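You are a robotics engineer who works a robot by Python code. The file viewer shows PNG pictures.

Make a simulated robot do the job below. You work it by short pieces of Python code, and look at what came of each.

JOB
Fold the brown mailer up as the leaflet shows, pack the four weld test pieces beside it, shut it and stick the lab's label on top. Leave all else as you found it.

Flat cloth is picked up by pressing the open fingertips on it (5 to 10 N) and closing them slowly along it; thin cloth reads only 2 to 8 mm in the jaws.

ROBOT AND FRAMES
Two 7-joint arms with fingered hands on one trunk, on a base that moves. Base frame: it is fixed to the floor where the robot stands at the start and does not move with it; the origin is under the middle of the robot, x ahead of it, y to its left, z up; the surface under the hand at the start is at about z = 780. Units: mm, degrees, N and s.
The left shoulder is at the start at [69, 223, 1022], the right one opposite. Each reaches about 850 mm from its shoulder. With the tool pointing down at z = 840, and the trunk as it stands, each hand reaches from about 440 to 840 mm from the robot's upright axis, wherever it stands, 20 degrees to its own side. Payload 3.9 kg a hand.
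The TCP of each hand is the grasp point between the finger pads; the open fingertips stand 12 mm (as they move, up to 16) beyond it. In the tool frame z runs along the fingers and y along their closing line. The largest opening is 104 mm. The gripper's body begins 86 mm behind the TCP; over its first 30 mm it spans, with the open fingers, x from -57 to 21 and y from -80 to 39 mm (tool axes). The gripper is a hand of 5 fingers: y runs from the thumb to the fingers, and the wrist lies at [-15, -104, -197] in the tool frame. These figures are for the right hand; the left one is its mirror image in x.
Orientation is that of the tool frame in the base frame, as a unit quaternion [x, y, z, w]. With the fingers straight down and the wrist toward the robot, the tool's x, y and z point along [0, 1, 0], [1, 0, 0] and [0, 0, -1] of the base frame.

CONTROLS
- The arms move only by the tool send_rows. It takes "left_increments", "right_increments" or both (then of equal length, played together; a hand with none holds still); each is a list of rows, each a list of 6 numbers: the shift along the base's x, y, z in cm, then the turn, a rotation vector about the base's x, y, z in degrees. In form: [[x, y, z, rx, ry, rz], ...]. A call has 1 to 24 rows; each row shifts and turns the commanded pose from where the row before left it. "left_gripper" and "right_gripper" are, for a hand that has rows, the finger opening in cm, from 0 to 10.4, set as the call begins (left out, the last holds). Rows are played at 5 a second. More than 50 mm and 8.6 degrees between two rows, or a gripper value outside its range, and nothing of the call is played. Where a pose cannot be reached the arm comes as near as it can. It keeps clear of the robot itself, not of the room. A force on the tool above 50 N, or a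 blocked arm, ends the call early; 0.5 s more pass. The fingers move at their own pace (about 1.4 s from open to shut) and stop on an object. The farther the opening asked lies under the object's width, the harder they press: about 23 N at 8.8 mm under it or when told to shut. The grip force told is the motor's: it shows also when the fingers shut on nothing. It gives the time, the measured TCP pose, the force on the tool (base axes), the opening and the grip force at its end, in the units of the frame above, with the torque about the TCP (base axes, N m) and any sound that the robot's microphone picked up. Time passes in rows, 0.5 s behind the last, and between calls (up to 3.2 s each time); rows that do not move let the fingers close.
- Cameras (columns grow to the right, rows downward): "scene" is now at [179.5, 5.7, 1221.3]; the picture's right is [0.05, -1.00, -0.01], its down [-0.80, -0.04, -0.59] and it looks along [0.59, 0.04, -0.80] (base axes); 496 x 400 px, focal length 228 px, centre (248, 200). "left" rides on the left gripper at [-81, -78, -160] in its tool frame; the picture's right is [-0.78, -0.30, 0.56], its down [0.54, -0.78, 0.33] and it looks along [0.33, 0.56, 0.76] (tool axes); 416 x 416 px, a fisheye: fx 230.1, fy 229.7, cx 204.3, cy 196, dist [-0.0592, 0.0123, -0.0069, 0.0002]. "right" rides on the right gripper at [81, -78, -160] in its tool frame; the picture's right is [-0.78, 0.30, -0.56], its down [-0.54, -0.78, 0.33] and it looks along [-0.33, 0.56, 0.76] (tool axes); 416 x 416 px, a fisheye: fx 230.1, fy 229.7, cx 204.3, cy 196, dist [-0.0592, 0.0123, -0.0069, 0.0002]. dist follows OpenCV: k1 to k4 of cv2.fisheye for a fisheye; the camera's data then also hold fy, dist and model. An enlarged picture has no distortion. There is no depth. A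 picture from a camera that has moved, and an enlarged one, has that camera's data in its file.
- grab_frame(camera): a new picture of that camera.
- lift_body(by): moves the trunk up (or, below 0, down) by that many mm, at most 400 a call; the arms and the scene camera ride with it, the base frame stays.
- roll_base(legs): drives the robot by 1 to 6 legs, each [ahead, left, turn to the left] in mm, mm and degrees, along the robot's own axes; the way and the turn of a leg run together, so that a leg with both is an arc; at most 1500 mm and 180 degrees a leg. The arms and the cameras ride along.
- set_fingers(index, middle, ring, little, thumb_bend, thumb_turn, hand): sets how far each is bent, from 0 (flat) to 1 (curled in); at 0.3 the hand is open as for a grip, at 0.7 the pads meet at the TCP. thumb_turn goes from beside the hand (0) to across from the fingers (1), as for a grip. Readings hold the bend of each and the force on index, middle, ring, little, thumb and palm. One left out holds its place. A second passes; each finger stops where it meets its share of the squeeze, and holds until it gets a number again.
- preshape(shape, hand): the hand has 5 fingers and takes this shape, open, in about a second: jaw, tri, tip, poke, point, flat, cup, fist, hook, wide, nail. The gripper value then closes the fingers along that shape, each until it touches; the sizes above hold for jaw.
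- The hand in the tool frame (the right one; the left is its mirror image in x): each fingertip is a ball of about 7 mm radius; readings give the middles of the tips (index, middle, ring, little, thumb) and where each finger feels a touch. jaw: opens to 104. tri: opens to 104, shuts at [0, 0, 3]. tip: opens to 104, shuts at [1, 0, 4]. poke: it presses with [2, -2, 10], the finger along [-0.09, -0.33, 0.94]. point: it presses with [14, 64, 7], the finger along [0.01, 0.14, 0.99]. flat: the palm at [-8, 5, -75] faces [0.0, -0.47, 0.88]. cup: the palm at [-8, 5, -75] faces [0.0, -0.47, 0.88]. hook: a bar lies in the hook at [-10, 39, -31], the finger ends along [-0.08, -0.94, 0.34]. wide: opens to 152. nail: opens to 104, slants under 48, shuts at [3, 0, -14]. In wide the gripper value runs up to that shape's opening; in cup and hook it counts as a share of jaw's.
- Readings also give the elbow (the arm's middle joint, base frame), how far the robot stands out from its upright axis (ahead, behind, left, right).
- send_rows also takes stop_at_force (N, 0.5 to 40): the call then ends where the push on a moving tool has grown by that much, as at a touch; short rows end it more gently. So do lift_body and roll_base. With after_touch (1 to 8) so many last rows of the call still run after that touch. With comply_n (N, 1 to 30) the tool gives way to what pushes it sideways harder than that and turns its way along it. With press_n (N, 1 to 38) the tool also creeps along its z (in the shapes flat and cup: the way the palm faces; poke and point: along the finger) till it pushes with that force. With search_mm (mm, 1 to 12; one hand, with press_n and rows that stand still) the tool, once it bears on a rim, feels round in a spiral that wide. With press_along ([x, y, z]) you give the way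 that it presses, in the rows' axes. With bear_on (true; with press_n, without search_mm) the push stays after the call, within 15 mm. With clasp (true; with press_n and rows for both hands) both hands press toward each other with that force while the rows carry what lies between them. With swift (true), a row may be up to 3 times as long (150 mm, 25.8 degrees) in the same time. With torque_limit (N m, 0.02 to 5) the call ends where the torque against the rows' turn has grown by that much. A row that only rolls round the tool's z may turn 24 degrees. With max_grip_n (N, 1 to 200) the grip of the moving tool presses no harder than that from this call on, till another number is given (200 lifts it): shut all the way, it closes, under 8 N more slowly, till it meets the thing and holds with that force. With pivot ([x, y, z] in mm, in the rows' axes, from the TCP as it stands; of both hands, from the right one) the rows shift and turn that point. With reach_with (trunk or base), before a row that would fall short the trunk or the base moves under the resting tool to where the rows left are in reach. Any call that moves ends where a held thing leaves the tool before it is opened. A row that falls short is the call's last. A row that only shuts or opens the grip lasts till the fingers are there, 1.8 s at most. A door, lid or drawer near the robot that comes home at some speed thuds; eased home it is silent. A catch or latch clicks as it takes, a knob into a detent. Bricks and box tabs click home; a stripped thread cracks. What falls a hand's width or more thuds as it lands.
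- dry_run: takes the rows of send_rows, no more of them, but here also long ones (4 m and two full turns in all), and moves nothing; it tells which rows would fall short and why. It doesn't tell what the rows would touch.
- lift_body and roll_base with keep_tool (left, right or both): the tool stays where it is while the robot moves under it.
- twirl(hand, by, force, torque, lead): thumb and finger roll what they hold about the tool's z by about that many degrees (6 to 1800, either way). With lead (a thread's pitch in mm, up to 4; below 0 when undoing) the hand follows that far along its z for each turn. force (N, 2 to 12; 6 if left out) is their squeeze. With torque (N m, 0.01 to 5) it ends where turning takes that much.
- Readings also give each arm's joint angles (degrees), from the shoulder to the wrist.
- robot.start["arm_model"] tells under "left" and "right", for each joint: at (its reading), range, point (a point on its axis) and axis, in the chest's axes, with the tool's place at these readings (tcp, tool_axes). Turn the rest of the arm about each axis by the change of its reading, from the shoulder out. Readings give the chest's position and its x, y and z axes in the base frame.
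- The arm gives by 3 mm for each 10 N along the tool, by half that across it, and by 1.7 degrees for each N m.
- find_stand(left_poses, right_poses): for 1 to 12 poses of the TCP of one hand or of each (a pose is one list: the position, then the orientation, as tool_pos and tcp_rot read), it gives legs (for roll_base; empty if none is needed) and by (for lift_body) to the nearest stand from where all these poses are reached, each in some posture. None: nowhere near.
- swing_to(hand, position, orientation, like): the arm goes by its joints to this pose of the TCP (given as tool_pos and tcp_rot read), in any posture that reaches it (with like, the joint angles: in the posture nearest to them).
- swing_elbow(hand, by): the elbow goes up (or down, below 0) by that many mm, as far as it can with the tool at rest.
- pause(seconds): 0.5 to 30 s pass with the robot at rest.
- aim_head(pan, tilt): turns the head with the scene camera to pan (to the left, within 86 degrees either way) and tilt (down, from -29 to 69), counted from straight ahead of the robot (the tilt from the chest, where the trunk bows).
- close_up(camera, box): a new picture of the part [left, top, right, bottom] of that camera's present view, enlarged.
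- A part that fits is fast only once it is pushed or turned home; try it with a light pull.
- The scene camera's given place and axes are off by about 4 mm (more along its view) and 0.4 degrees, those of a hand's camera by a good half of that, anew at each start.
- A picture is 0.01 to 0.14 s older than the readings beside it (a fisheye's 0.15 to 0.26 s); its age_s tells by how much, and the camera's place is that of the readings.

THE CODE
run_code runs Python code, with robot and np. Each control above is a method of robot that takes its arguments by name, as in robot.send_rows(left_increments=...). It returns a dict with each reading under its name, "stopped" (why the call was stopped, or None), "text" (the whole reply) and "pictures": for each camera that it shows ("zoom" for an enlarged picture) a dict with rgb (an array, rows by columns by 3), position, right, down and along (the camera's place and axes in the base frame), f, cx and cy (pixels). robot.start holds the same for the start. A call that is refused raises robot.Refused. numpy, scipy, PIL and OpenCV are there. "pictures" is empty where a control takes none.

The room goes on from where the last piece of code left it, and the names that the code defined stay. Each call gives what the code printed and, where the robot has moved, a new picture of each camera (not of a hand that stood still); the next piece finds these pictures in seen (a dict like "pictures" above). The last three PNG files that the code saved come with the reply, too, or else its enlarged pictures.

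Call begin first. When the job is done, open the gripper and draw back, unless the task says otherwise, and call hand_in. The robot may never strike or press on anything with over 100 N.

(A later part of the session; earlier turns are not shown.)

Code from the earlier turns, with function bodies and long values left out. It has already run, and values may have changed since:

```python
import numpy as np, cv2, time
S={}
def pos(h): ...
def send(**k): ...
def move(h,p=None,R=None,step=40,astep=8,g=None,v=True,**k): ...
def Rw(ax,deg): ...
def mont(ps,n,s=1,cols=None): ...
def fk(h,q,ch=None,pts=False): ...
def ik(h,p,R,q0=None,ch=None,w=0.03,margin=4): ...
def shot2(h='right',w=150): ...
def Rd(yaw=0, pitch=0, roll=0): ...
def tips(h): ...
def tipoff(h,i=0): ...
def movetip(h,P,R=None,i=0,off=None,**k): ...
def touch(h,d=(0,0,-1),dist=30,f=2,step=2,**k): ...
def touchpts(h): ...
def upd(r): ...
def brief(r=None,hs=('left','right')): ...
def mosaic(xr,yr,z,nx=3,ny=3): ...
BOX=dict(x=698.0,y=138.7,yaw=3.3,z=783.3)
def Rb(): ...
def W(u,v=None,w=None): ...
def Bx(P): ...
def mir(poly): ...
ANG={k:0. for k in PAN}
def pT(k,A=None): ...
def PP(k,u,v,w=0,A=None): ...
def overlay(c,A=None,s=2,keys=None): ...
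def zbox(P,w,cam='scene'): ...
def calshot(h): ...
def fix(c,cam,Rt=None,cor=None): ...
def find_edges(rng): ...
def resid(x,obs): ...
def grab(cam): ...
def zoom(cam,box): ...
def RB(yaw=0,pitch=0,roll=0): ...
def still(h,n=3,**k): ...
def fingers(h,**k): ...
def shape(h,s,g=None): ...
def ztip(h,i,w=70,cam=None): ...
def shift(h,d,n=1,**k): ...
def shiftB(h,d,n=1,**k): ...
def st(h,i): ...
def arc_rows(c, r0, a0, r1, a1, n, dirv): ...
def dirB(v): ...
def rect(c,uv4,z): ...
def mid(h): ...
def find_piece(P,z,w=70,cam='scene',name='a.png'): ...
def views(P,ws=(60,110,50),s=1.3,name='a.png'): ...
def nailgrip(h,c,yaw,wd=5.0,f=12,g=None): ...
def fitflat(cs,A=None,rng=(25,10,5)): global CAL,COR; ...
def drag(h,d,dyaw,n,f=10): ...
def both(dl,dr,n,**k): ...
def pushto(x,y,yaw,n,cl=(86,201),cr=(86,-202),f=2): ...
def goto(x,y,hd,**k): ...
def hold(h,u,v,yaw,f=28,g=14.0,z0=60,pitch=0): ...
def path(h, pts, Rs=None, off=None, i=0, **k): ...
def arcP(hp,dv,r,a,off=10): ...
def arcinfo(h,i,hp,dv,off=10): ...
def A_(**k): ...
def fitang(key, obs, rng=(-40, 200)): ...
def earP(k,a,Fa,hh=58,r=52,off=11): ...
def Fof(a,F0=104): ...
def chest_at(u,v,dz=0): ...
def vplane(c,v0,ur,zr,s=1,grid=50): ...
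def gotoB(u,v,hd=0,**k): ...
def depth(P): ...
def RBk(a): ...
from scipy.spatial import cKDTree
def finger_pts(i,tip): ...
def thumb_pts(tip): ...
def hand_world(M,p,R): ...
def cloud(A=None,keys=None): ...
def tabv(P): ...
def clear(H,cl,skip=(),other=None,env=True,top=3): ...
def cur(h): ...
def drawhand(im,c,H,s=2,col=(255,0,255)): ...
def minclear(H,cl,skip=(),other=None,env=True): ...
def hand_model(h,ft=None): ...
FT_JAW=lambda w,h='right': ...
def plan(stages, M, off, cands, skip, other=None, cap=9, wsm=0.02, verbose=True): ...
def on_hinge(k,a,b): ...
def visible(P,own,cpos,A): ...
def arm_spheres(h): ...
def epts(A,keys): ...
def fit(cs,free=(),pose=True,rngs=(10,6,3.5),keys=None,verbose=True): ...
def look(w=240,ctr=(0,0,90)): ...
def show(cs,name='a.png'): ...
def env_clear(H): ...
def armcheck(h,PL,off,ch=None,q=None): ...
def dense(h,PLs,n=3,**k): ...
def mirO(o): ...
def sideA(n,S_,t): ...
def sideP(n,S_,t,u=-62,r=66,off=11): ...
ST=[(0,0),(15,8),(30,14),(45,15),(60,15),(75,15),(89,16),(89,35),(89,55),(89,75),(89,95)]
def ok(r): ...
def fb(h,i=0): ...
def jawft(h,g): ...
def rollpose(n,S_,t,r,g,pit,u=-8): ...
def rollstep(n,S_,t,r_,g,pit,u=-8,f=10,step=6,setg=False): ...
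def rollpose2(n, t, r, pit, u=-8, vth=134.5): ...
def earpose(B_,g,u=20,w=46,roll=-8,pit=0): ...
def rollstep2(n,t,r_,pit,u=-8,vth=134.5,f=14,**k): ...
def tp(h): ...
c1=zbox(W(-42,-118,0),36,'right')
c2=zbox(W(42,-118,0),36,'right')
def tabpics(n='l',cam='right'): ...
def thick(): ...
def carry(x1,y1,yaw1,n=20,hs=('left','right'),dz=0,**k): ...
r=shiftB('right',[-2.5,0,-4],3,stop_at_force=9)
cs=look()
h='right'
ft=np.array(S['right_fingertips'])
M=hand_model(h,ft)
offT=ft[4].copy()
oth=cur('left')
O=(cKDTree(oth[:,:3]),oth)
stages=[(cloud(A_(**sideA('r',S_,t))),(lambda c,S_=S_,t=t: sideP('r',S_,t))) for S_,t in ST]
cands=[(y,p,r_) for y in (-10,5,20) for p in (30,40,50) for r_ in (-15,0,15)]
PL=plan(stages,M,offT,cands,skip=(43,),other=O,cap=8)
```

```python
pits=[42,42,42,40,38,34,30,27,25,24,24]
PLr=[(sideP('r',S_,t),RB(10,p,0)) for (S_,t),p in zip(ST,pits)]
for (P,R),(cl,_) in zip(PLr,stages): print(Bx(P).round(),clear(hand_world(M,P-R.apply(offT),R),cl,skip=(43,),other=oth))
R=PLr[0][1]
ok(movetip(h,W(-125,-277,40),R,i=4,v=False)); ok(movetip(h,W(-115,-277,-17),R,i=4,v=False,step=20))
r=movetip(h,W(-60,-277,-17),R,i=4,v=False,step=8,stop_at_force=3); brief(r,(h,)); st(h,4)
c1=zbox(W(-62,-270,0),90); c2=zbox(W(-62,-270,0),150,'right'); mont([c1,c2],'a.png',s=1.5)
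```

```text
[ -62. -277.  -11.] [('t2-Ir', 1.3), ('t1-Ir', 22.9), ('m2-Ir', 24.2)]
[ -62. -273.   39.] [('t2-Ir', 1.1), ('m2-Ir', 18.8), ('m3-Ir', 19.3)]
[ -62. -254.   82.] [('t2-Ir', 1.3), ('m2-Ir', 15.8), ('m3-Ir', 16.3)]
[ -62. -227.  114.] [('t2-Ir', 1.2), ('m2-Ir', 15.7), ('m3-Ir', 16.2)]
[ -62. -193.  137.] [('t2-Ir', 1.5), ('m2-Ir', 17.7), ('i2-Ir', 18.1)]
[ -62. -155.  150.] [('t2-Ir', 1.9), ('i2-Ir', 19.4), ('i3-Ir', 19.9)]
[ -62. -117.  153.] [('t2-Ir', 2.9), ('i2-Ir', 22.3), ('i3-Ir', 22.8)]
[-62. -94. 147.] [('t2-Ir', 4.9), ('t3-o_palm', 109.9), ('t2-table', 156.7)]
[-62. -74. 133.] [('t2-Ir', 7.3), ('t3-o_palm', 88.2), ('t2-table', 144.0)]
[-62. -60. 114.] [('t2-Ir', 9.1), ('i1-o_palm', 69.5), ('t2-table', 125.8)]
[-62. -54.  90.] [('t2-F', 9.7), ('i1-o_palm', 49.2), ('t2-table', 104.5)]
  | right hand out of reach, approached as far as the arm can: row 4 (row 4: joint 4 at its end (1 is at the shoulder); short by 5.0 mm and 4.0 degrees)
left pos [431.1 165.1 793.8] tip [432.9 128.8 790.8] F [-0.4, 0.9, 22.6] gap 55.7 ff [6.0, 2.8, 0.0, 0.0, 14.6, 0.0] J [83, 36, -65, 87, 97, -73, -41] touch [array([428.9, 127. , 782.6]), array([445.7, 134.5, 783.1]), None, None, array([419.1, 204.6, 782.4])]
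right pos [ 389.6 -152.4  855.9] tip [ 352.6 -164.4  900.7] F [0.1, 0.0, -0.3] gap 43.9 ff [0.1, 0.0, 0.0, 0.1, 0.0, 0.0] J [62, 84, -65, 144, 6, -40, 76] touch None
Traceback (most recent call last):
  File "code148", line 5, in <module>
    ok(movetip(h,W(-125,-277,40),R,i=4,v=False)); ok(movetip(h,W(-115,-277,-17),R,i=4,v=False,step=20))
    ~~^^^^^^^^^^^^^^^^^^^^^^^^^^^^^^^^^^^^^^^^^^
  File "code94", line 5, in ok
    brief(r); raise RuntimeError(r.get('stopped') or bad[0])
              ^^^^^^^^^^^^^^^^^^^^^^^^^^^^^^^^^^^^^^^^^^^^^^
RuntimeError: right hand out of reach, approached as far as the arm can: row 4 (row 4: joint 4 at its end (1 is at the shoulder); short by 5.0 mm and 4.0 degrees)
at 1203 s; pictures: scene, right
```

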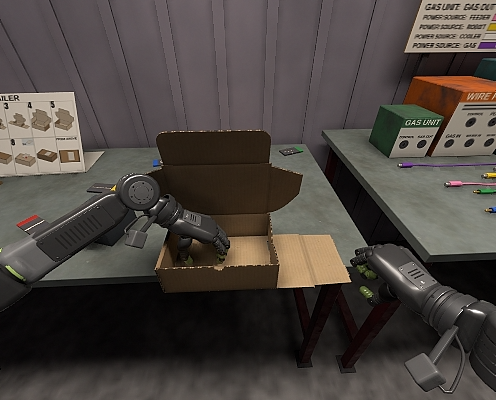

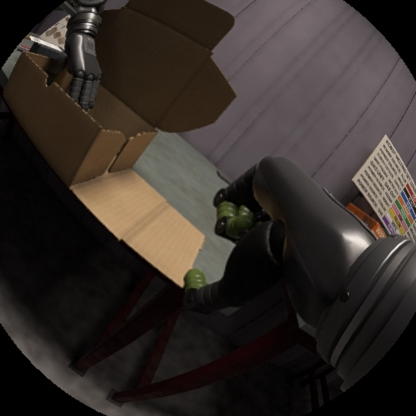

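```python
pits=[44,44,44,42,40,36,32,28,26,25,25]
PLr=[(sideP('r',S_,t,u=-60),RB(22,p,0),0) for (S_,t),p in zip(ST,pits)]
for (P,R,_),(cl,_) in zip(PLr,stages): print(Bx(P).round(),clear(hand_world(M,P-R.apply(offT),R),cl,skip=(43,),other=oth))
armcheck(h,PLr,offT)
R=PLr[0][1]; cl0=stages[0][0]
wp=[(-62,-318,35),(-62,-318,-17),(-60,-277,-17)]
for w_ in wp: print(clear(hand_world(M,W(*w_)-R.apply(offT),R),cl0))
```

```text
[ -60. -277.  -11.] [('t2-Ir', 0.3), ('t1-Ir', 20.4), ('m2-Ir', 24.6)]
[ -60. -273.   39.] [('t2-Ir', 1.5), ('t1-Ir', 18.8), ('m2-Ir', 19.7)]
[ -60. -254.   82.] [('t2-Ir', 2.6), ('m2-Ir', 16.1), ('m3-Ir', 16.6)]
[ -60. -227.  114.] [('t2-Ir', 3.0), ('m2-Ir', 15.4), ('m3-Ir', 15.9)]
[ -60. -193.  137.] [('t2-Ir', 3.6), ('m2-Ir', 16.7), ('m3-Ir', 17.2)]
[ -60. -155.  150.] [('t2-Ir', 4.2), ('m2-Ir', 18.8), ('m3-Ir', 19.3)]
[ -60. -117.  153.] [('t2-Ir', 5.3), ('m2-Ir', 21.6), ('m3-Ir', 22.1)]
[-60. -94. 147.] [('t2-Ir', 7.0), ('t3-o_palm', 109.2), ('t2-table', 155.8)]
[-60. -74. 133.] [('t2-Ir', 8.5), ('t3-o_palm', 87.3), ('t2-table', 143.1)]
[-60. -60. 114.] [('t2-Ir', 9.1), ('i1-o_palm', 65.8), ('t2-table', 124.8)]
[-60. -54.  90.] [('t2-Ir', 8.5), ('i1-o_palm', 44.8), ('t2-table', 103.4)]
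[ 44.  70. -57. 124. -26. -26.  92.] 0.0 [ 111. -507.  918.] {'table': 162, 'neigh': 92, 'disp': 605}
[ 54.  73. -60. 129. -10. -29.  84.] 0.0 [ 117. -513.  943.] {'table': 186, 'neigh': 99, 'disp': 601}
[ 63.  72. -62. 133.   3. -35.  75.] 0.0 [ 134. -507.  952.] {'table': 213, 'neigh': 125, 'disp': 586}
[ 73.  67. -63. 134.  16. -44.  67.] 0.0 [ 164. -492.  956.] {'table': 237, 'neigh': 151, 'disp': 564}
[ 79.  60. -64. 135.  23. -54.  64.] 0.0 [ 202. -466.  957.] {'table': 257, 'neigh': 160, 'disp': 538}
[ 86.  50. -65. 133.  28. -64.  62.] 0.0 [ 243. -427.  964.] {'table': 268, 'neigh': 149, 'disp': 506}
[ 90.  41. -67. 129.  31. -72.  63.] 0.0 [ 275. -384.  970.] {'table': 250, 'neigh': 118, 'disp': 471}
[ 91.  36. -68. 126.  34. -76.  63.] 0.0 [ 291. -357.  974.] {'table': 231, 'neigh': 104, 'disp': 448}
[ 91.  32. -70. 124.  33. -78.  64.] 0.0 [ 299. -336.  969.] {'table': 216, 'neigh': 92, 'disp': 425}
[ 89.  29. -72. 122.  30. -78.  65.] 0.0 [ 302. -322.  959.] {'table': 203, 'neigh': 82, 'disp': 405}
[ 87.  29. -74. 122.  26. -77.  66.] 0.0 [ 301. -318.  945.] {'table': 194, 'neigh': 75, 'disp': 392}
[('palm-neigh', 41.3), ('t3-table', 41.7), ('i1-disp', 548.4)]
[('t3-Ir', 20.3), ('t3-table', 24.3), ('palm-neigh', 38.2)]
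[('t2-Ir', 4.4), ('t3-Ir', 4.9), ('t1-Ir', 17.9)]
at 1203 s; pictures: none, as the robot has not moved
```

```python
for w_ in wp: ok(movetip(h,W(*w_),R,i=4,v=False,step=12,stop_at_force=4))
brief(None,(h,)); st(h,4)
c1=zbox(W(-62,-270,0),110); c2=zbox(W(-62,-270,0),150,'right'); mont([c1,c2],'a.png',s=1.5)
```

```text
right pos [ 456.6 -141.2  785.4] tip [ 415.2 -158.8  824.2] F [0.9, -0.1, 0.2] gap 43.9 ff [0.1, 0.0, 0.0, 0.1, 0.1, 0.1] J [49, 72, -65, 124, -32, -27, 100] touch None
tip [ -59.7 -277.1  -16.8] F [ 0.9 -0.2  0.2] ff [0.1, 0.0, 0.0, 0.1, 0.1, 0.1] touch rel None
at 1211 s; pictures: scene, right, a.png
```

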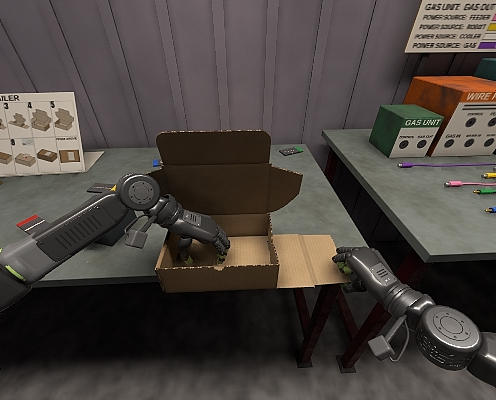

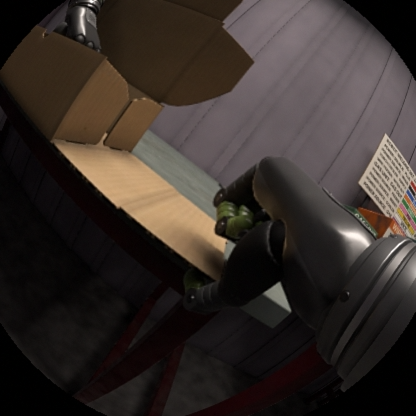

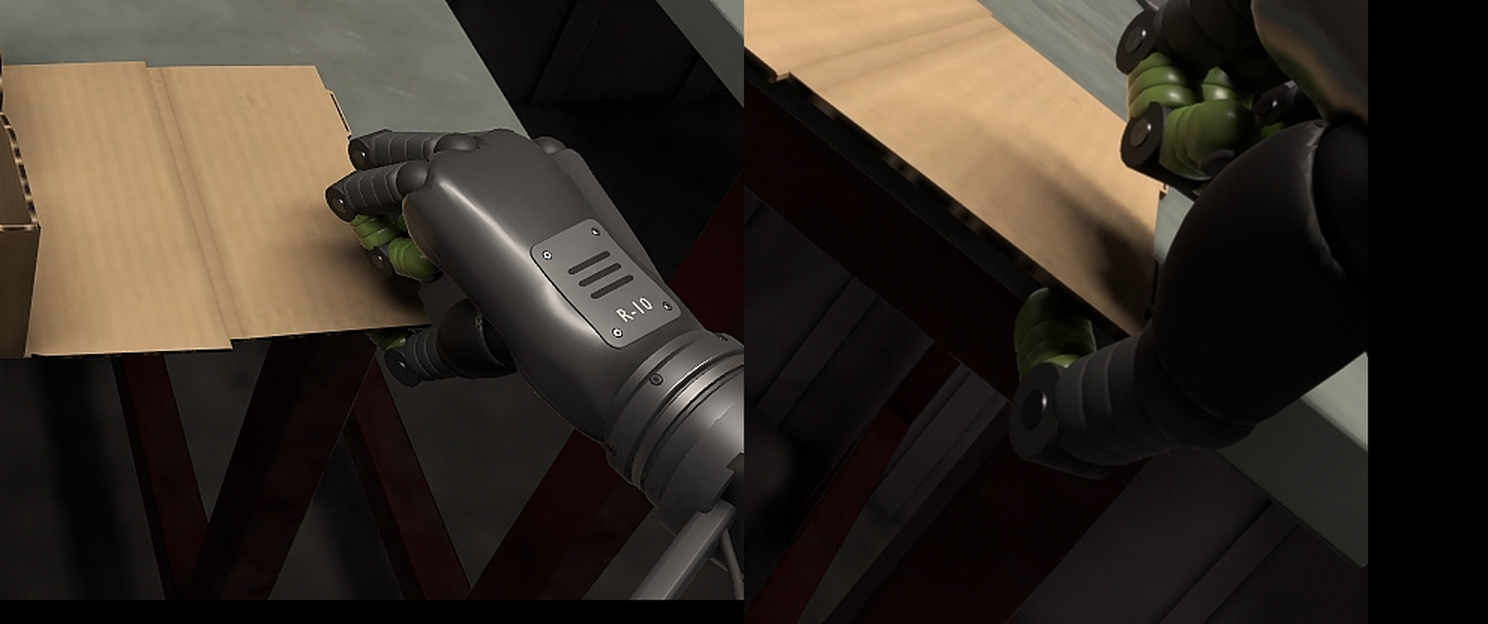

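```python
for k in range(0,7):
    r=dense(h,[PLr[k]],n=4,i=4); ok(r); print(ST[k],end=' '); st(h,4)
    if k==3: a1=zbox(W(0,-150,70),150)
cs=look(); ANG.update(sideA('r',89,16)); fit(cs,['Sr','Rr','Ir','B','L','F']); show(cs)
```

```text
(0, 0) tip [ -58.8 -278.   -10.4] F [-0.7  0.1 -1. ] ff [0.0, 0.0, 0.0, 0.0, 0.2, 0.1] touch rel None
(15, 8) tip [ -61.6 -272.6   40.3] F [ 0.2  0.7 -1.2] ff [0.1, 0.1, 0.0, 0.0, 0.8, 0.0] touch rel [0.3 3.5 6.8]
(30, 14) tip [ -58.2 -254.1   80.7] F [-0.6 -0.1 -1.9] ff [0.1, 0.0, 0.1, 0.1, 0.9, 0.0] touch rel [-0.1  4.8  4.7]
(45, 15) tip [ -61.5 -227.1  112.3] F [ 0.1 -0.9 -1.1] ff [0.0, 0.0, 0.0, 0.0, 0.9, 0.0] touch rel [1.9 5.4 4.4]
(60, 15) tip [ -59.9 -193.5  137.7] F [ 0.1 -1.4 -0.5] ff [0.1, 0.0, 0.0, 0.0, 0.8, 0.0] touch rel [0.8 6.9 2.8]
(75, 15) tip [ -56.3 -170.5  148.2] F [ -3.6 -16.4  -2.1] ff [0.0, 0.0, 0.1, 0.0, 16.2, 0.1] touch rel [0.3 6.1 2.4]
(89, 16) tip [ -60.4 -118.5  151.8] F [ -4.8 -17.6  -4.2] ff [0.1, 0.0, 0.0, 0.0, 17.3, 0.0] touch rel [0.8 3.9 0.3]
n 169 med 0.85 {'x': 444.9, 'y': 119.5, 'yaw': 8.2, 'z': 783.3} {'Sr': 90.9, 'Rr': 13.7, 'Ir': -3.6, 'B': 96.0, 'L': -3.6, 'F': 88.9}
at 1220 s; pictures: scene, right, left, a.png
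```

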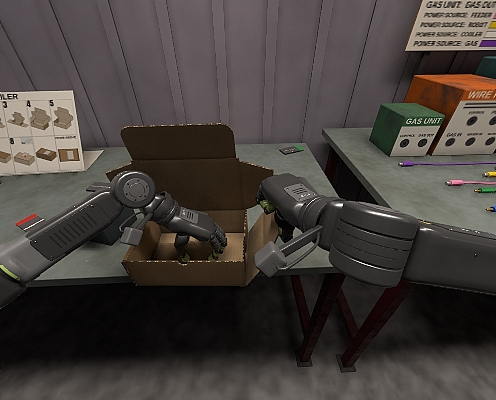

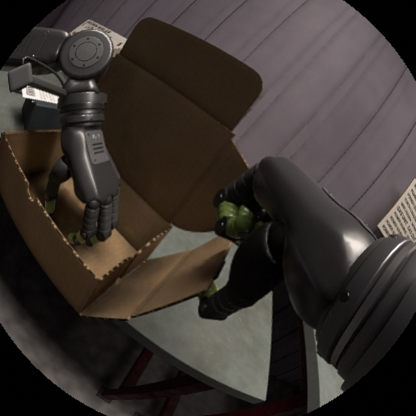

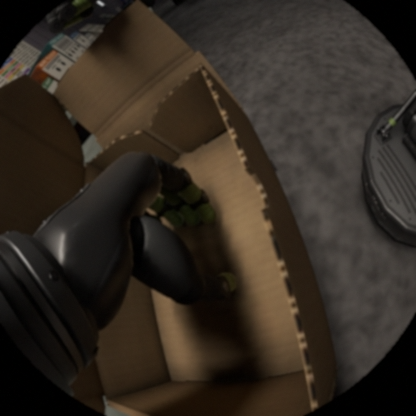

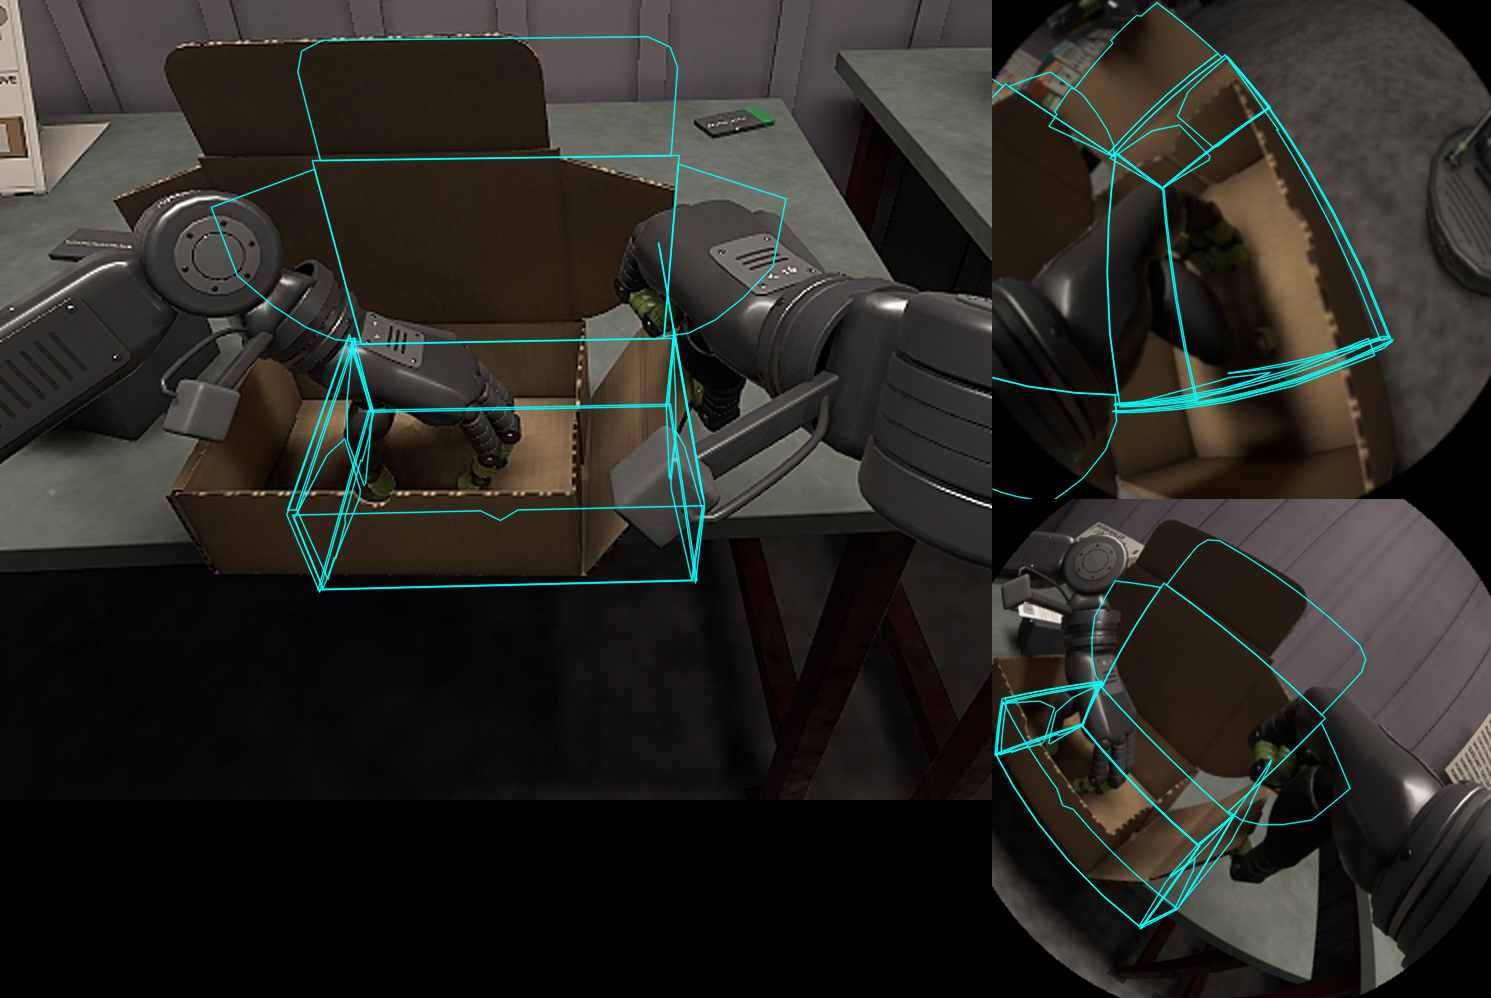

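```python
r=shiftB(h,[0,-22,-8],6); st(h,4); brief(None)
BOX.update(x=441,y=196,yaw=7); ANG.update(B=88,L=11,F=90.5,Sr=55,Rr=5,Ir=5)
cs=look(ctr=(0,-30,90)); fit(cs,[],rngs=(25,15,8),keys=['base','F','B','L','T','Sl']); fit(cs,['Sr','Rr','Ir','B','L','F'],rngs=(15,10,6,3.5)); show(cs)
```

```text
tip [ -60.2 -117.5  146.8] F [-1.1 -1.3 -1.5] ff [0.1, 0.0, 0.0, 0.0, 1.9, 0.1] touch rel [0.6 5.5 2.5]
left pos [430.9 168.  792.7] tip [431.5 137.7 789.4] F [-1.0, 4.9, 23.9] gap 54.5 ff [8.0, 2.8, 0.0, 0.0, 13.0, 0.0] J [83, 37, -65, 87, 97, -73, -41] touch [array([427.9, 135.5, 781.9]), array([444.6, 139.9, 781.6]), None, None, array([419.7, 212. , 781.5])]
right pos [431.8  13.7 943.6] tip [3.982e+02 4.000e-01 9.907e+02] F [-0.9, -1.4, -1.5] gap 44.9 ff [0.1, 0.0, 0.0, 0.0, 1.9, 0.1] J [94, 45, -73, 131, 31, -69, 68] touch [None, None, None, None, array([4.020e+02, 1.000e-01, 9.326e+02])]
n 143 med 1.14 {'x': 445.5, 'y': 193.9, 'yaw': 4.2, 'z': 783.3} {}
n 442 med 0.63 {'x': 444.0, 'y': 192.4, 'yaw': 3.9, 'z': 783.3} {'Sr': 63.4, 'Rr': 12.3, 'Ir': -5.1, 'B': 89.8, 'L': 9.2, 'F': 92.0}
at 1222 s; pictures: scene, right, left, a.png
```

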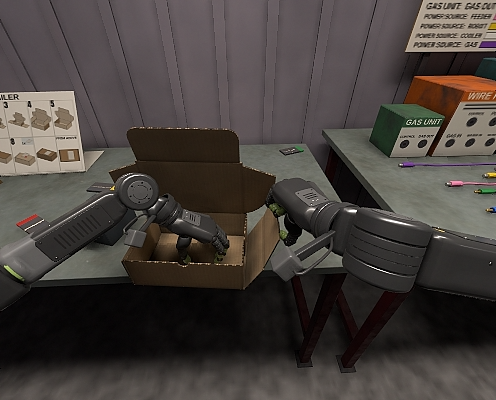

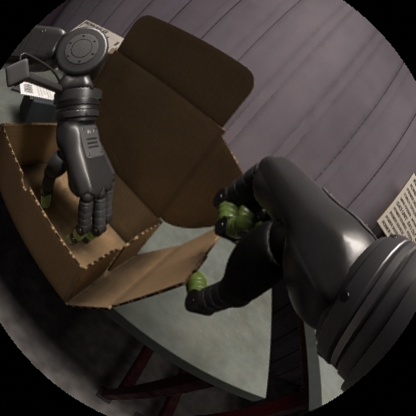

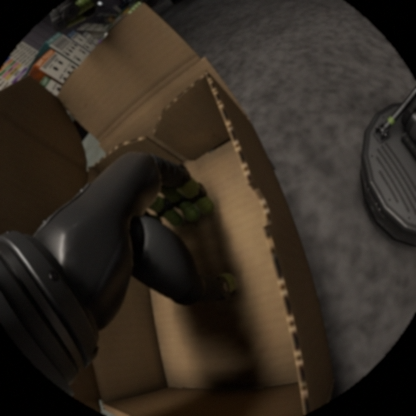

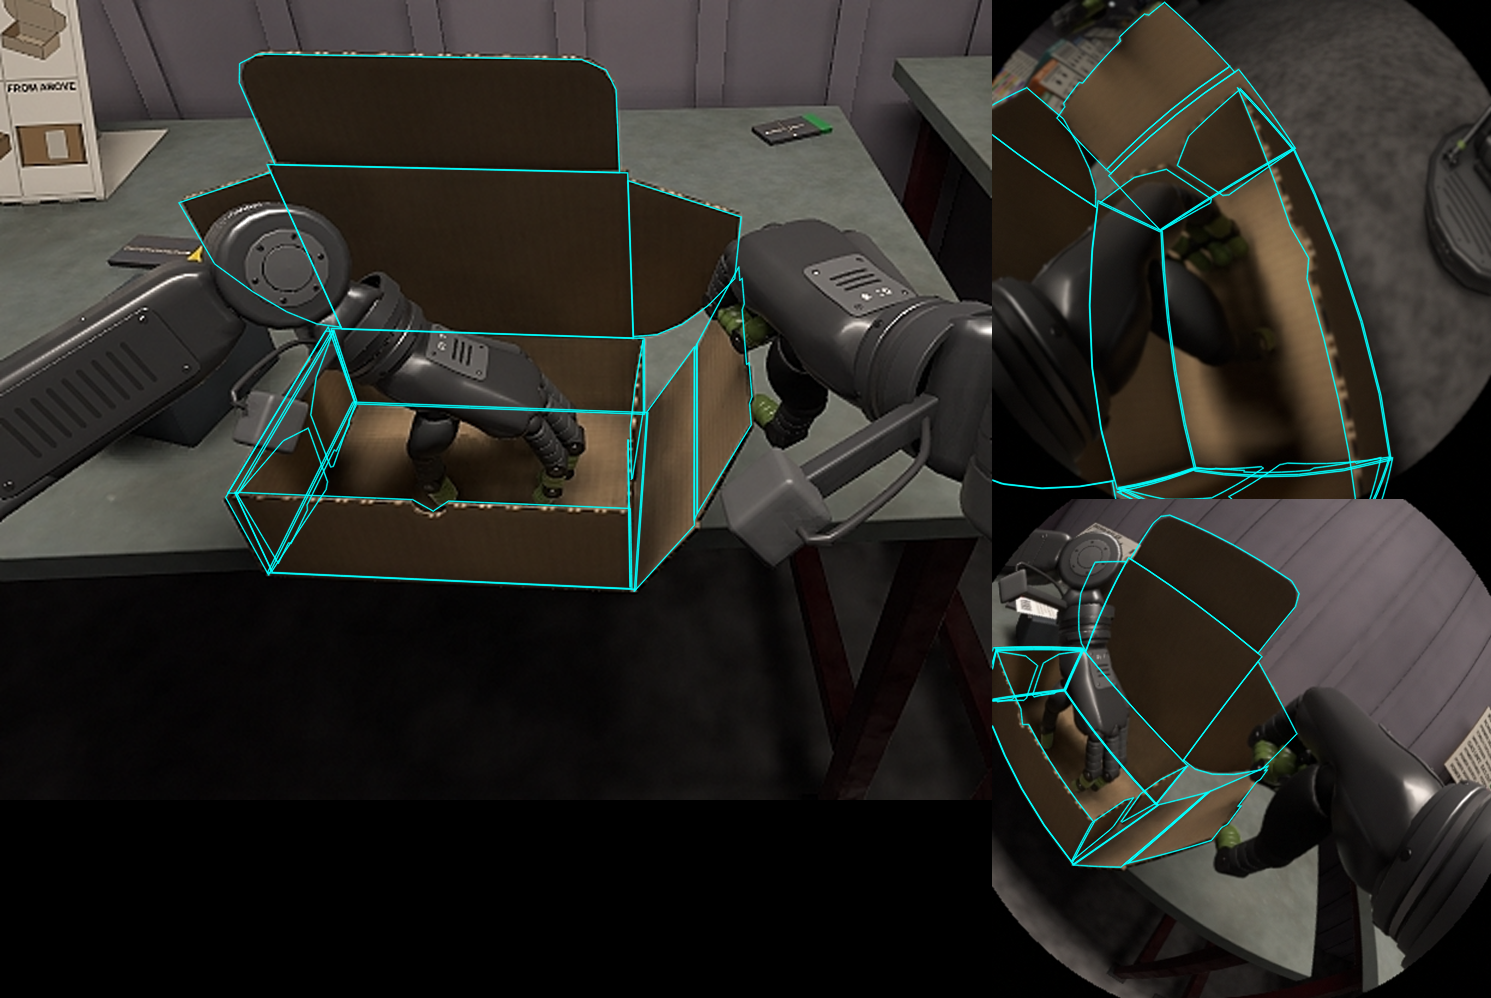

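```python
h='right'
r=path(h,[sideP('r',55,6,u=-60),sideP('r',42,4,u=-60),sideP('r',30,2,u=-60),sideP('r',22,0,u=-60)],i=4); st(h,4)
ANG.update(Sr=40,Rr=0,Ir=0); cs=look(ctr=(0,-60,90)); fit(cs,['Sr','Rr','Ir','B','L'],rngs=(20,12,6,3.5)); show(cs)
oth=cur('left'); cl=cloud(); R=RB(25,20,0); offP=np.array([-11,35,-60.])
for w_ in [(-40,-300,190),(-20,-200,230),(20,-80,215),(45,-80,212),(110,-80,200)]:
    q,e=ik(h,W(*w_)-R.apply(offP),R); print(w_,clear(hand_world(M,W(*w_)-R.apply(offP),R),cl,other=oth,top=4),q.round(),e)
```

```text
tip [ -61.2 -273.    51.1] F [ 2.1 -9.2  6. ] ff [0.1, 10.3, 0.0, 0.1, 0.0, 0.0] touch rel None
n 453 med 0.54 {'x': 443.7, 'y': 191.6, 'yaw': 4.0, 'z': 783.3} {'Sr': 31.4, 'Rr': -11.6, 'Ir': 14.1, 'B': 89.5, 'L': 9.6}
(-40, -300, 190) [('t3-table', 134.4), ('l2-neigh', 168.8), ('i1-o_i1', 227.2), ('i1-disp', 467.0)] [ 94.  66. -72. 136.  51. -63.  55.] 0.0
(-20, -200, 230) [('i1-o_palm', 153.2), ('t3-table', 158.8), ('l2-neigh', 274.0), ('i1-disp', 375.5)] [101.  43. -72. 127.  49. -76.  63.] 0.0
(20, -80, 215) [('palm-L', 23.4), ('t3-o_palm', 43.0), ('t3-table', 137.3), ('i1-disp', 257.7)] [100.  20. -76. 108.  40. -78.  65.] 0.0
(45, -80, 212) [('palm-L', -1.0), ('l1-Wr', 0.9), ('r1-L', 1.6), ('palm-T', 3.5)] [ 99.  20. -76. 103.  41. -75.  62.] 0.0
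(110, -80, 200) [('palm-L', -14.7), ('palm-Wr', -14.3), ('i3-L', -4.2), ('i2-L', -3.2)] [ 98.  18. -76.  89.  42. -65.  54.] 0.0
at 1223 s; pictures: scene, right, a.png
```

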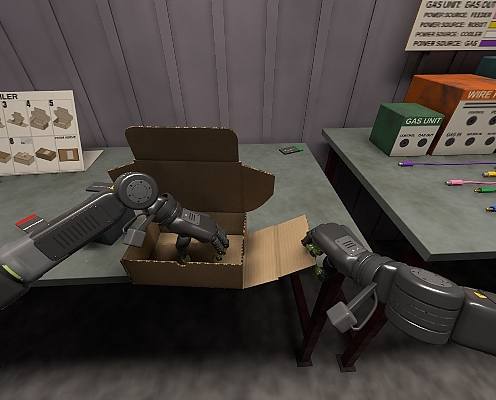

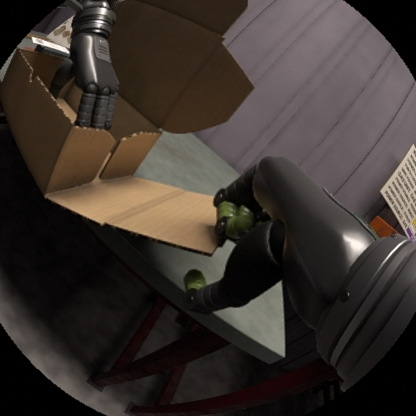

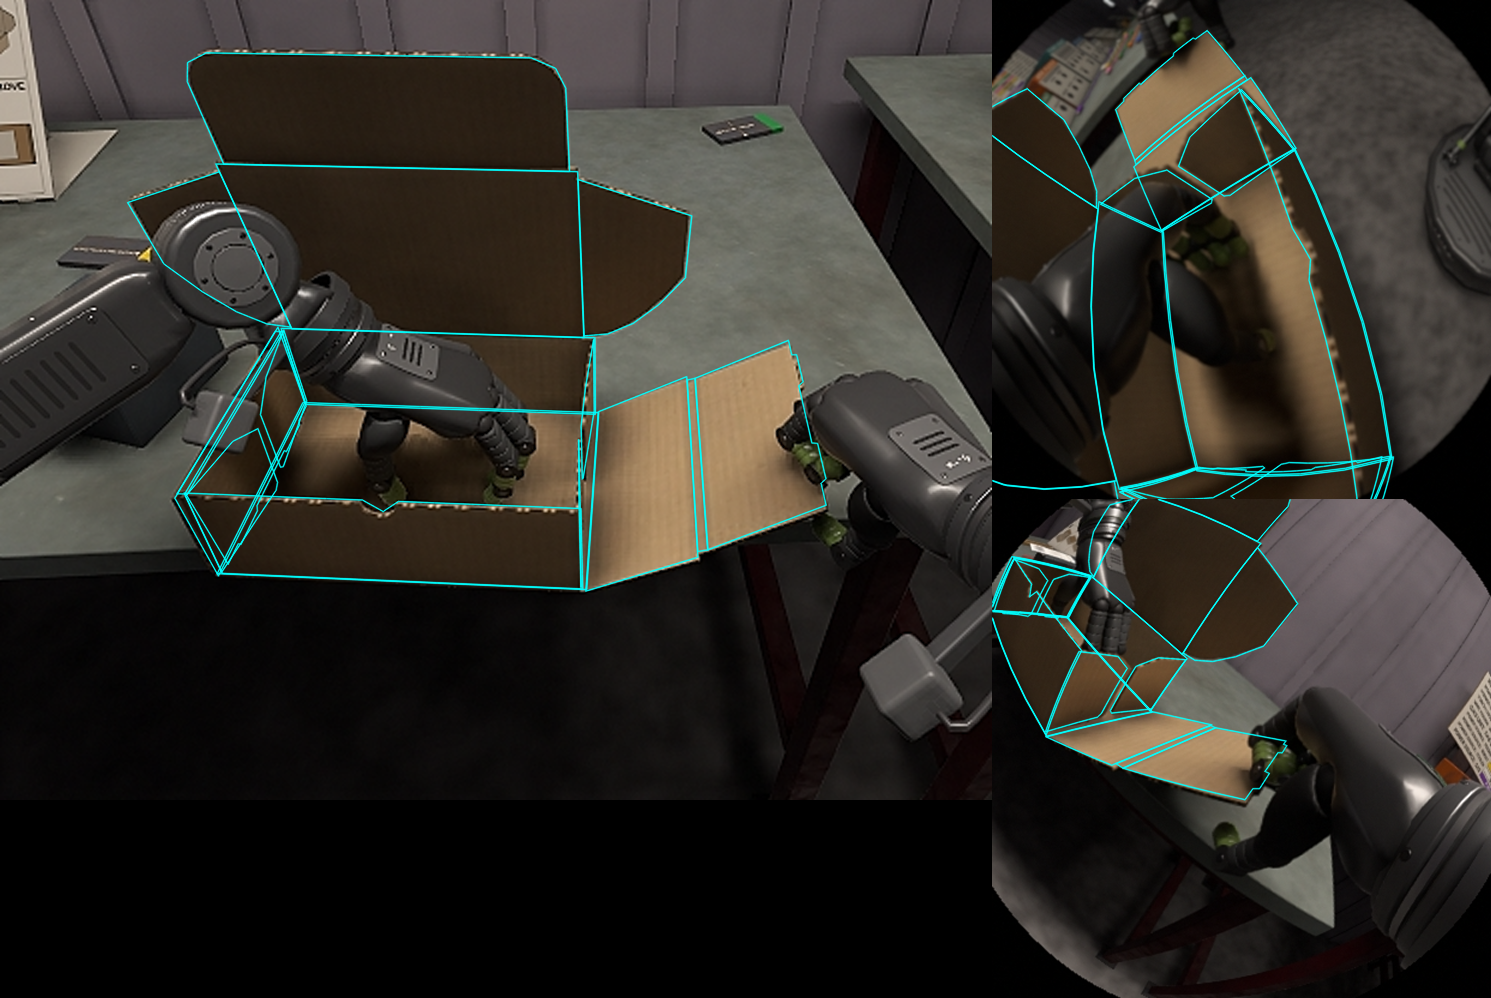

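```python
r=shiftB(h,[0,-45,0],6); st(h,4)
ANG.update(Sr=35,Rr=0,Ir=3); fit(look(ctr=(0,-60,90)),['Sr','Rr','Ir'],rngs=(20,12,6,3.5))
ok(shiftB(h,[10,0,90],4))
for w_ in [(-10,-220,250),(25,-80,218)]: ok(movetip(h,W(*w_),R,off=offP,v=False))
for w_ in [(55,-80,218),(85,-80,214),(115,-80,206)]:
    r=movetip(h,W(*w_),R,off=offP,v=False,step=8,stop_at_force=6); print(w_,Rb().inv().apply(S['right_force']).round(1),r.get('stopped'))
    if r.get('stopped'): break
ANG.update(L=-20,B=87); cs=look(ctr=(0,-30,90)); fit(cs,['B','L'],rngs=(25,15,8,4)); show(cs)
```

```text
tip [ -61.2 -313.9   49.1] F [ 0.6 -0.7  0.6] ff [0.0, 0.0, 0.0, 0.0, 0.0, 0.0] touch rel None
n 479 med 0.69 {'x': 443.4, 'y': 190.7, 'yaw': 4.1, 'z': 783.3} {'Sr': 34.9, 'Rr': -9.7, 'Ir': 8.0}
(55, -80, 218) [-1.1  0.8  0.5] None
(85, -80, 214) [-1.3  0.6 -0.4] None
(115, -80, 206) [-3.8 -0.4  1. ] None
n 406 med 0.69 {'x': 443.4, 'y': 191.8, 'yaw': 4.1, 'z': 783.3} {'B': 86.4, 'L': -20.6}
at 1235 s; pictures: scene, right, a.png
```

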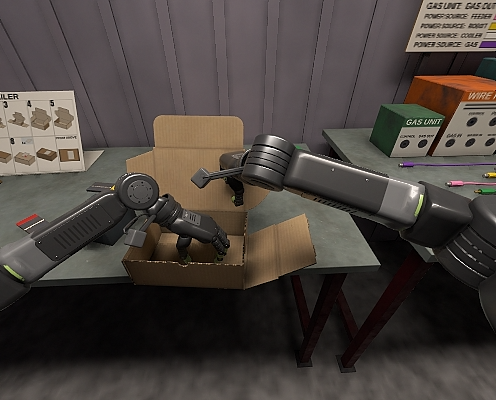

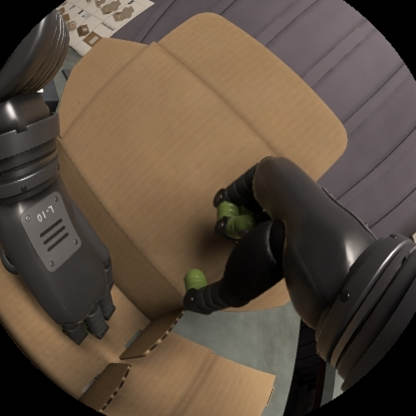

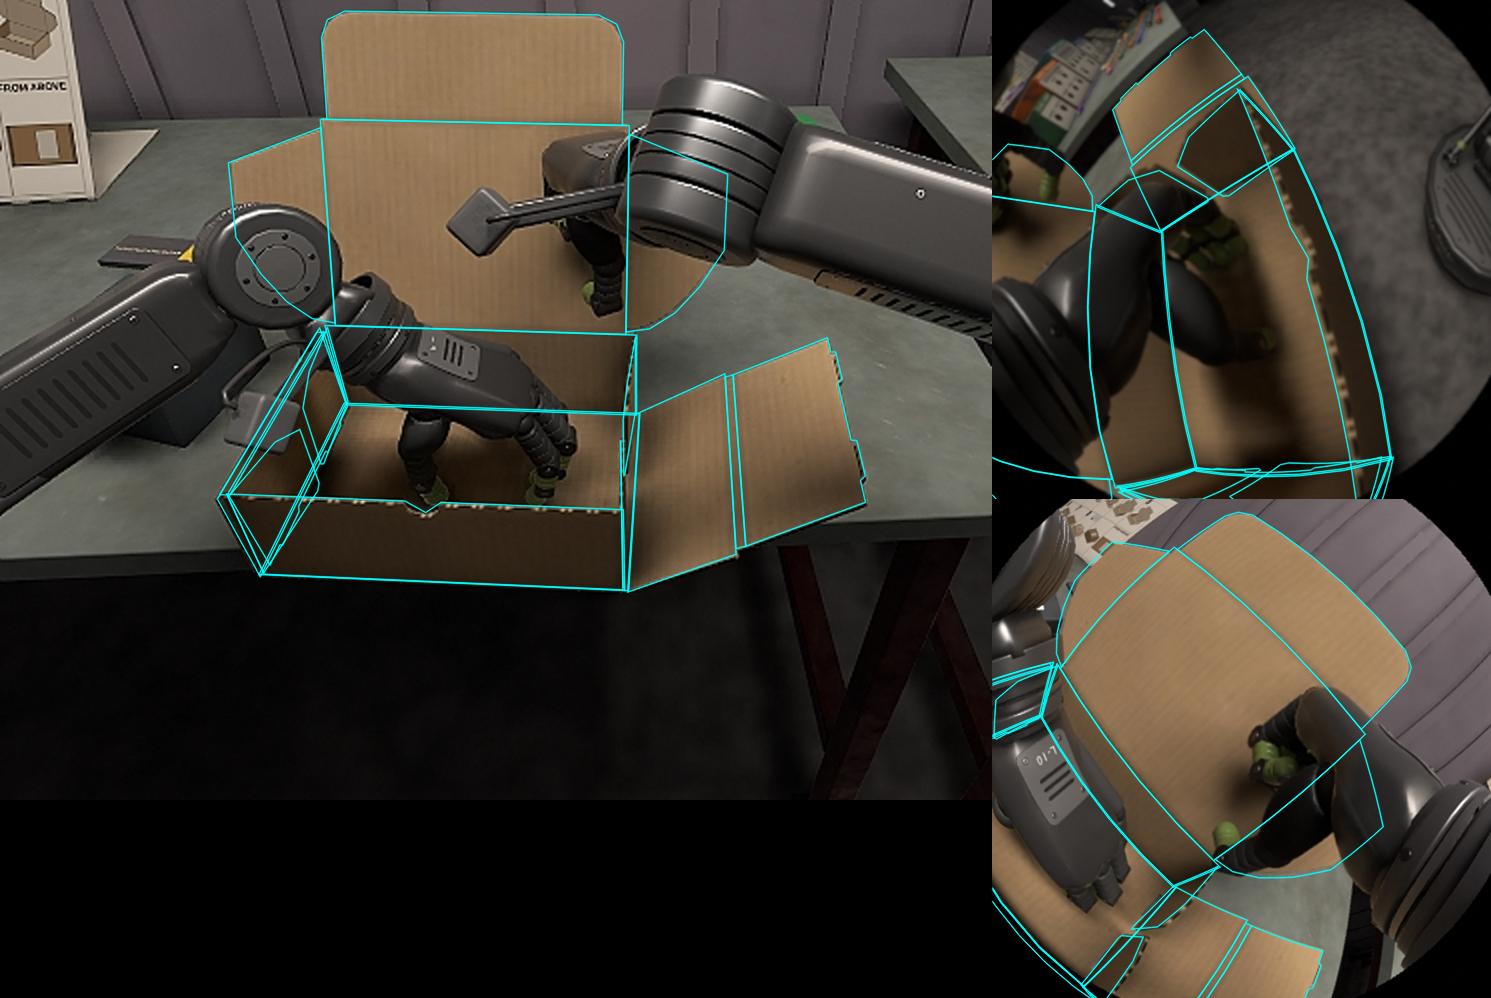

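```python
for w_ in [(130,-80,200),(146,-80,192)]:
    r=movetip(h,W(*w_),R,off=offP,v=False,step=8,stop_at_force=6); print(w_,Rb().inv().apply(S['right_force']).round(1),r.get('stopped'))
upd(robot.pause(seconds=1.5))
for w_ in [(90,-80,214),(30,-90,225)]: ok(movetip(h,W(*w_),R,off=offP,v=False,step=10))
ok(movetip(h,W(-10,-220,250),R,off=offP,v=False))
ANG.update(L=-5,B=87); cs=look(ctr=(0,-30,90)); fit(cs,['B','L'],rngs=(25,15,8,4)); show(cs)
```

```text
(130, -80, 200) [-2.5 -1.1  1.6] None
(146, -80, 192) [-2.  -0.4  1.7] None
n 482 med 0.67 {'x': 442.7, 'y': 190.7, 'yaw': 4.2, 'z': 783.3} {'B': 86.9, 'L': -23.3}
at 1244 s; pictures: scene, right, a.png
```

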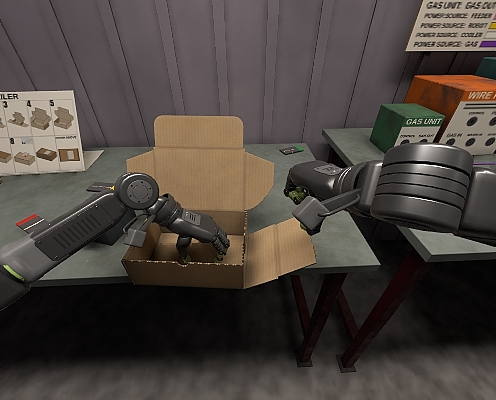

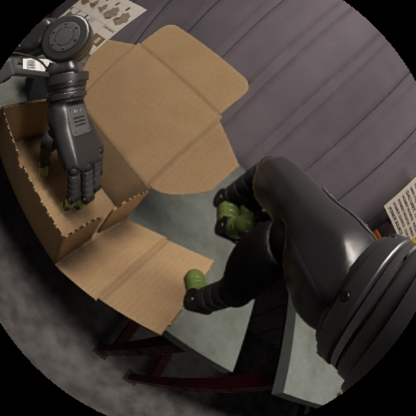

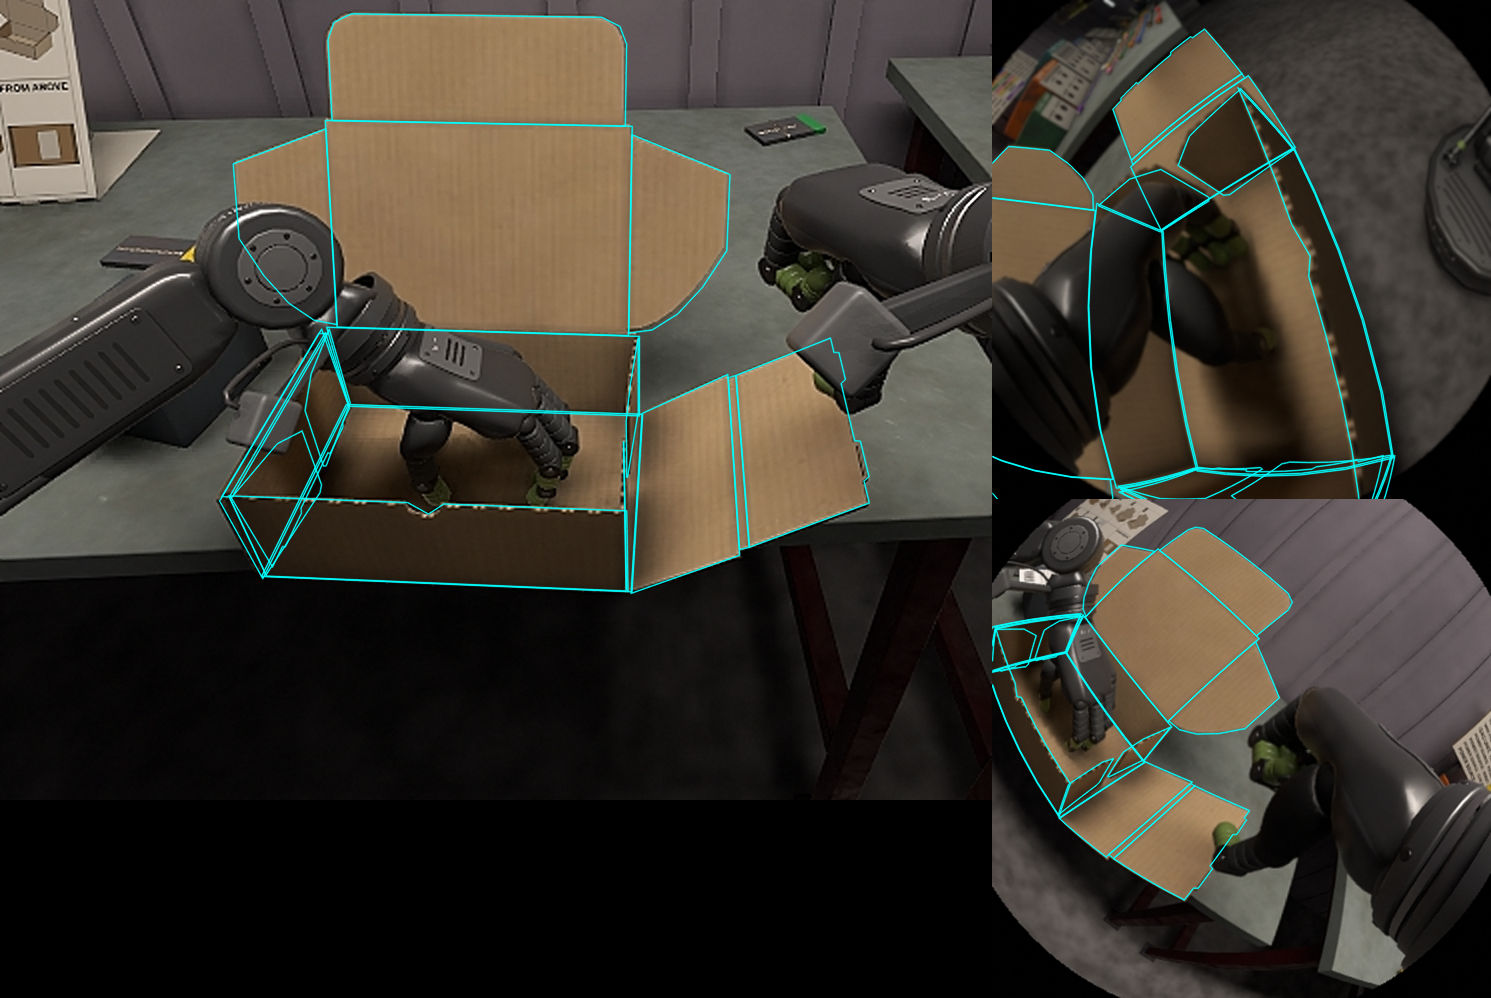

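```python
ok(shiftB('left',[0,0,14],3))
armcheck('left',[(W(3,45,10),RB(-88,0),0)],np.zeros(3))
hold('left',3,45,-88,f=26,z0=24)
cs=look(ctr=(0,-30,90)); fit(cs,['B','L','Sr','Rr','Ir']); oth=cur('left')
ST2=[(45,12),(60,15),(75,15),(89,16),(89,35),(89,55),(89,75)]; pits=[42,40,36,32,28,26,25]
PLr=[(sideP('r',S_,t,u=-58),RB(22,p,0),0) for (S_,t),p in zip(ST2,pits)]
for (P,R,_),(S_,t) in zip(PLr,ST2): print(Bx(P).round(),clear(hand_world(M,P-R.apply(offT),R),cloud(A_(**sideA('r',S_,t))),skip=(43,),other=oth))
R=RB(22,44,0); cl=cloud()
wp=[(-60,-300,140),(-60,-300,62),(-58,-252,62)]
for w_ in wp: print(clear(hand_world(M,W(*w_)-R.apply(offT),R),cl))
print(Bx(sideP('r',35,0,u=-58)))
```

```text
[ 83.  39. -62.  78. 103. -81. -58.] 0.0 [169. 452. 938.] {'table': 145, 'neigh': 606, 'disp': 51}
left pos [437.5 234.5 794.1] tip [435.2 199.5 789.7] F [-2.5, 1.9, 25.4] gap 56.4 ff [4.6, 7.5, 0.0, 0.0, 13.2, 0.0] J [82, 40, -61, 80, 102, -81, -57] touch [array([432.3, 196.4, 782.2]), array([448.9, 201.7, 782.1]), None, None, array([429. , 274.9, 782.6])]
n 518 med 0.53 {'x': 443.0, 'y': 191.2, 'yaw': 4.1, 'z': 783.3} {'B': 86.1, 'L': -22.4, 'Sr': 34.7, 'Rr': -9.5, 'Ir': 7.4}
[ -58. -229.  112.] [('t2-Ir', 1.9), ('m2-Ir', 15.2), ('m3-Ir', 15.7)]
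[ -58. -193.  137.] [('t2-Ir', 2.7), ('m2-Ir', 16.8), ('m3-Ir', 17.3)]
[ -58. -155.  150.] [('t2-Ir', 3.4), ('m2-Ir', 18.8), ('m3-Ir', 19.3)]
[ -58. -117.  153.] [('t2-Ir', 4.6), ('m2-Ir', 21.6), ('m3-Ir', 22.1)]
[-58. -94. 147.] [('t2-Ir', 6.5), ('t3-o_palm', 111.1), ('t2-table', 154.5)]
[-58. -74. 133.] [('t2-Ir', 8.0), ('t3-o_palm', 89.2), ('t2-table', 141.2)]
[-58. -60. 114.] [('t2-Ir', 8.7), ('i1-o_palm', 67.1), ('t2-table', 122.2)]
[('t3-table', 142.0), ('flange-neigh', 177.9), ('i1-disp', 472.0)]
[('i2-Ir', 23.4), ('i1-Ir', 23.6), ('t3-table', 71.4)]
[('m2-Ir', 6.6), ('m3-Ir', 7.1), ('r2-Ir', 7.6)]
[ -58.         -255.28156222   79.15072228]
at 1252 s; pictures: scene, left, 1643_zoom.png
```

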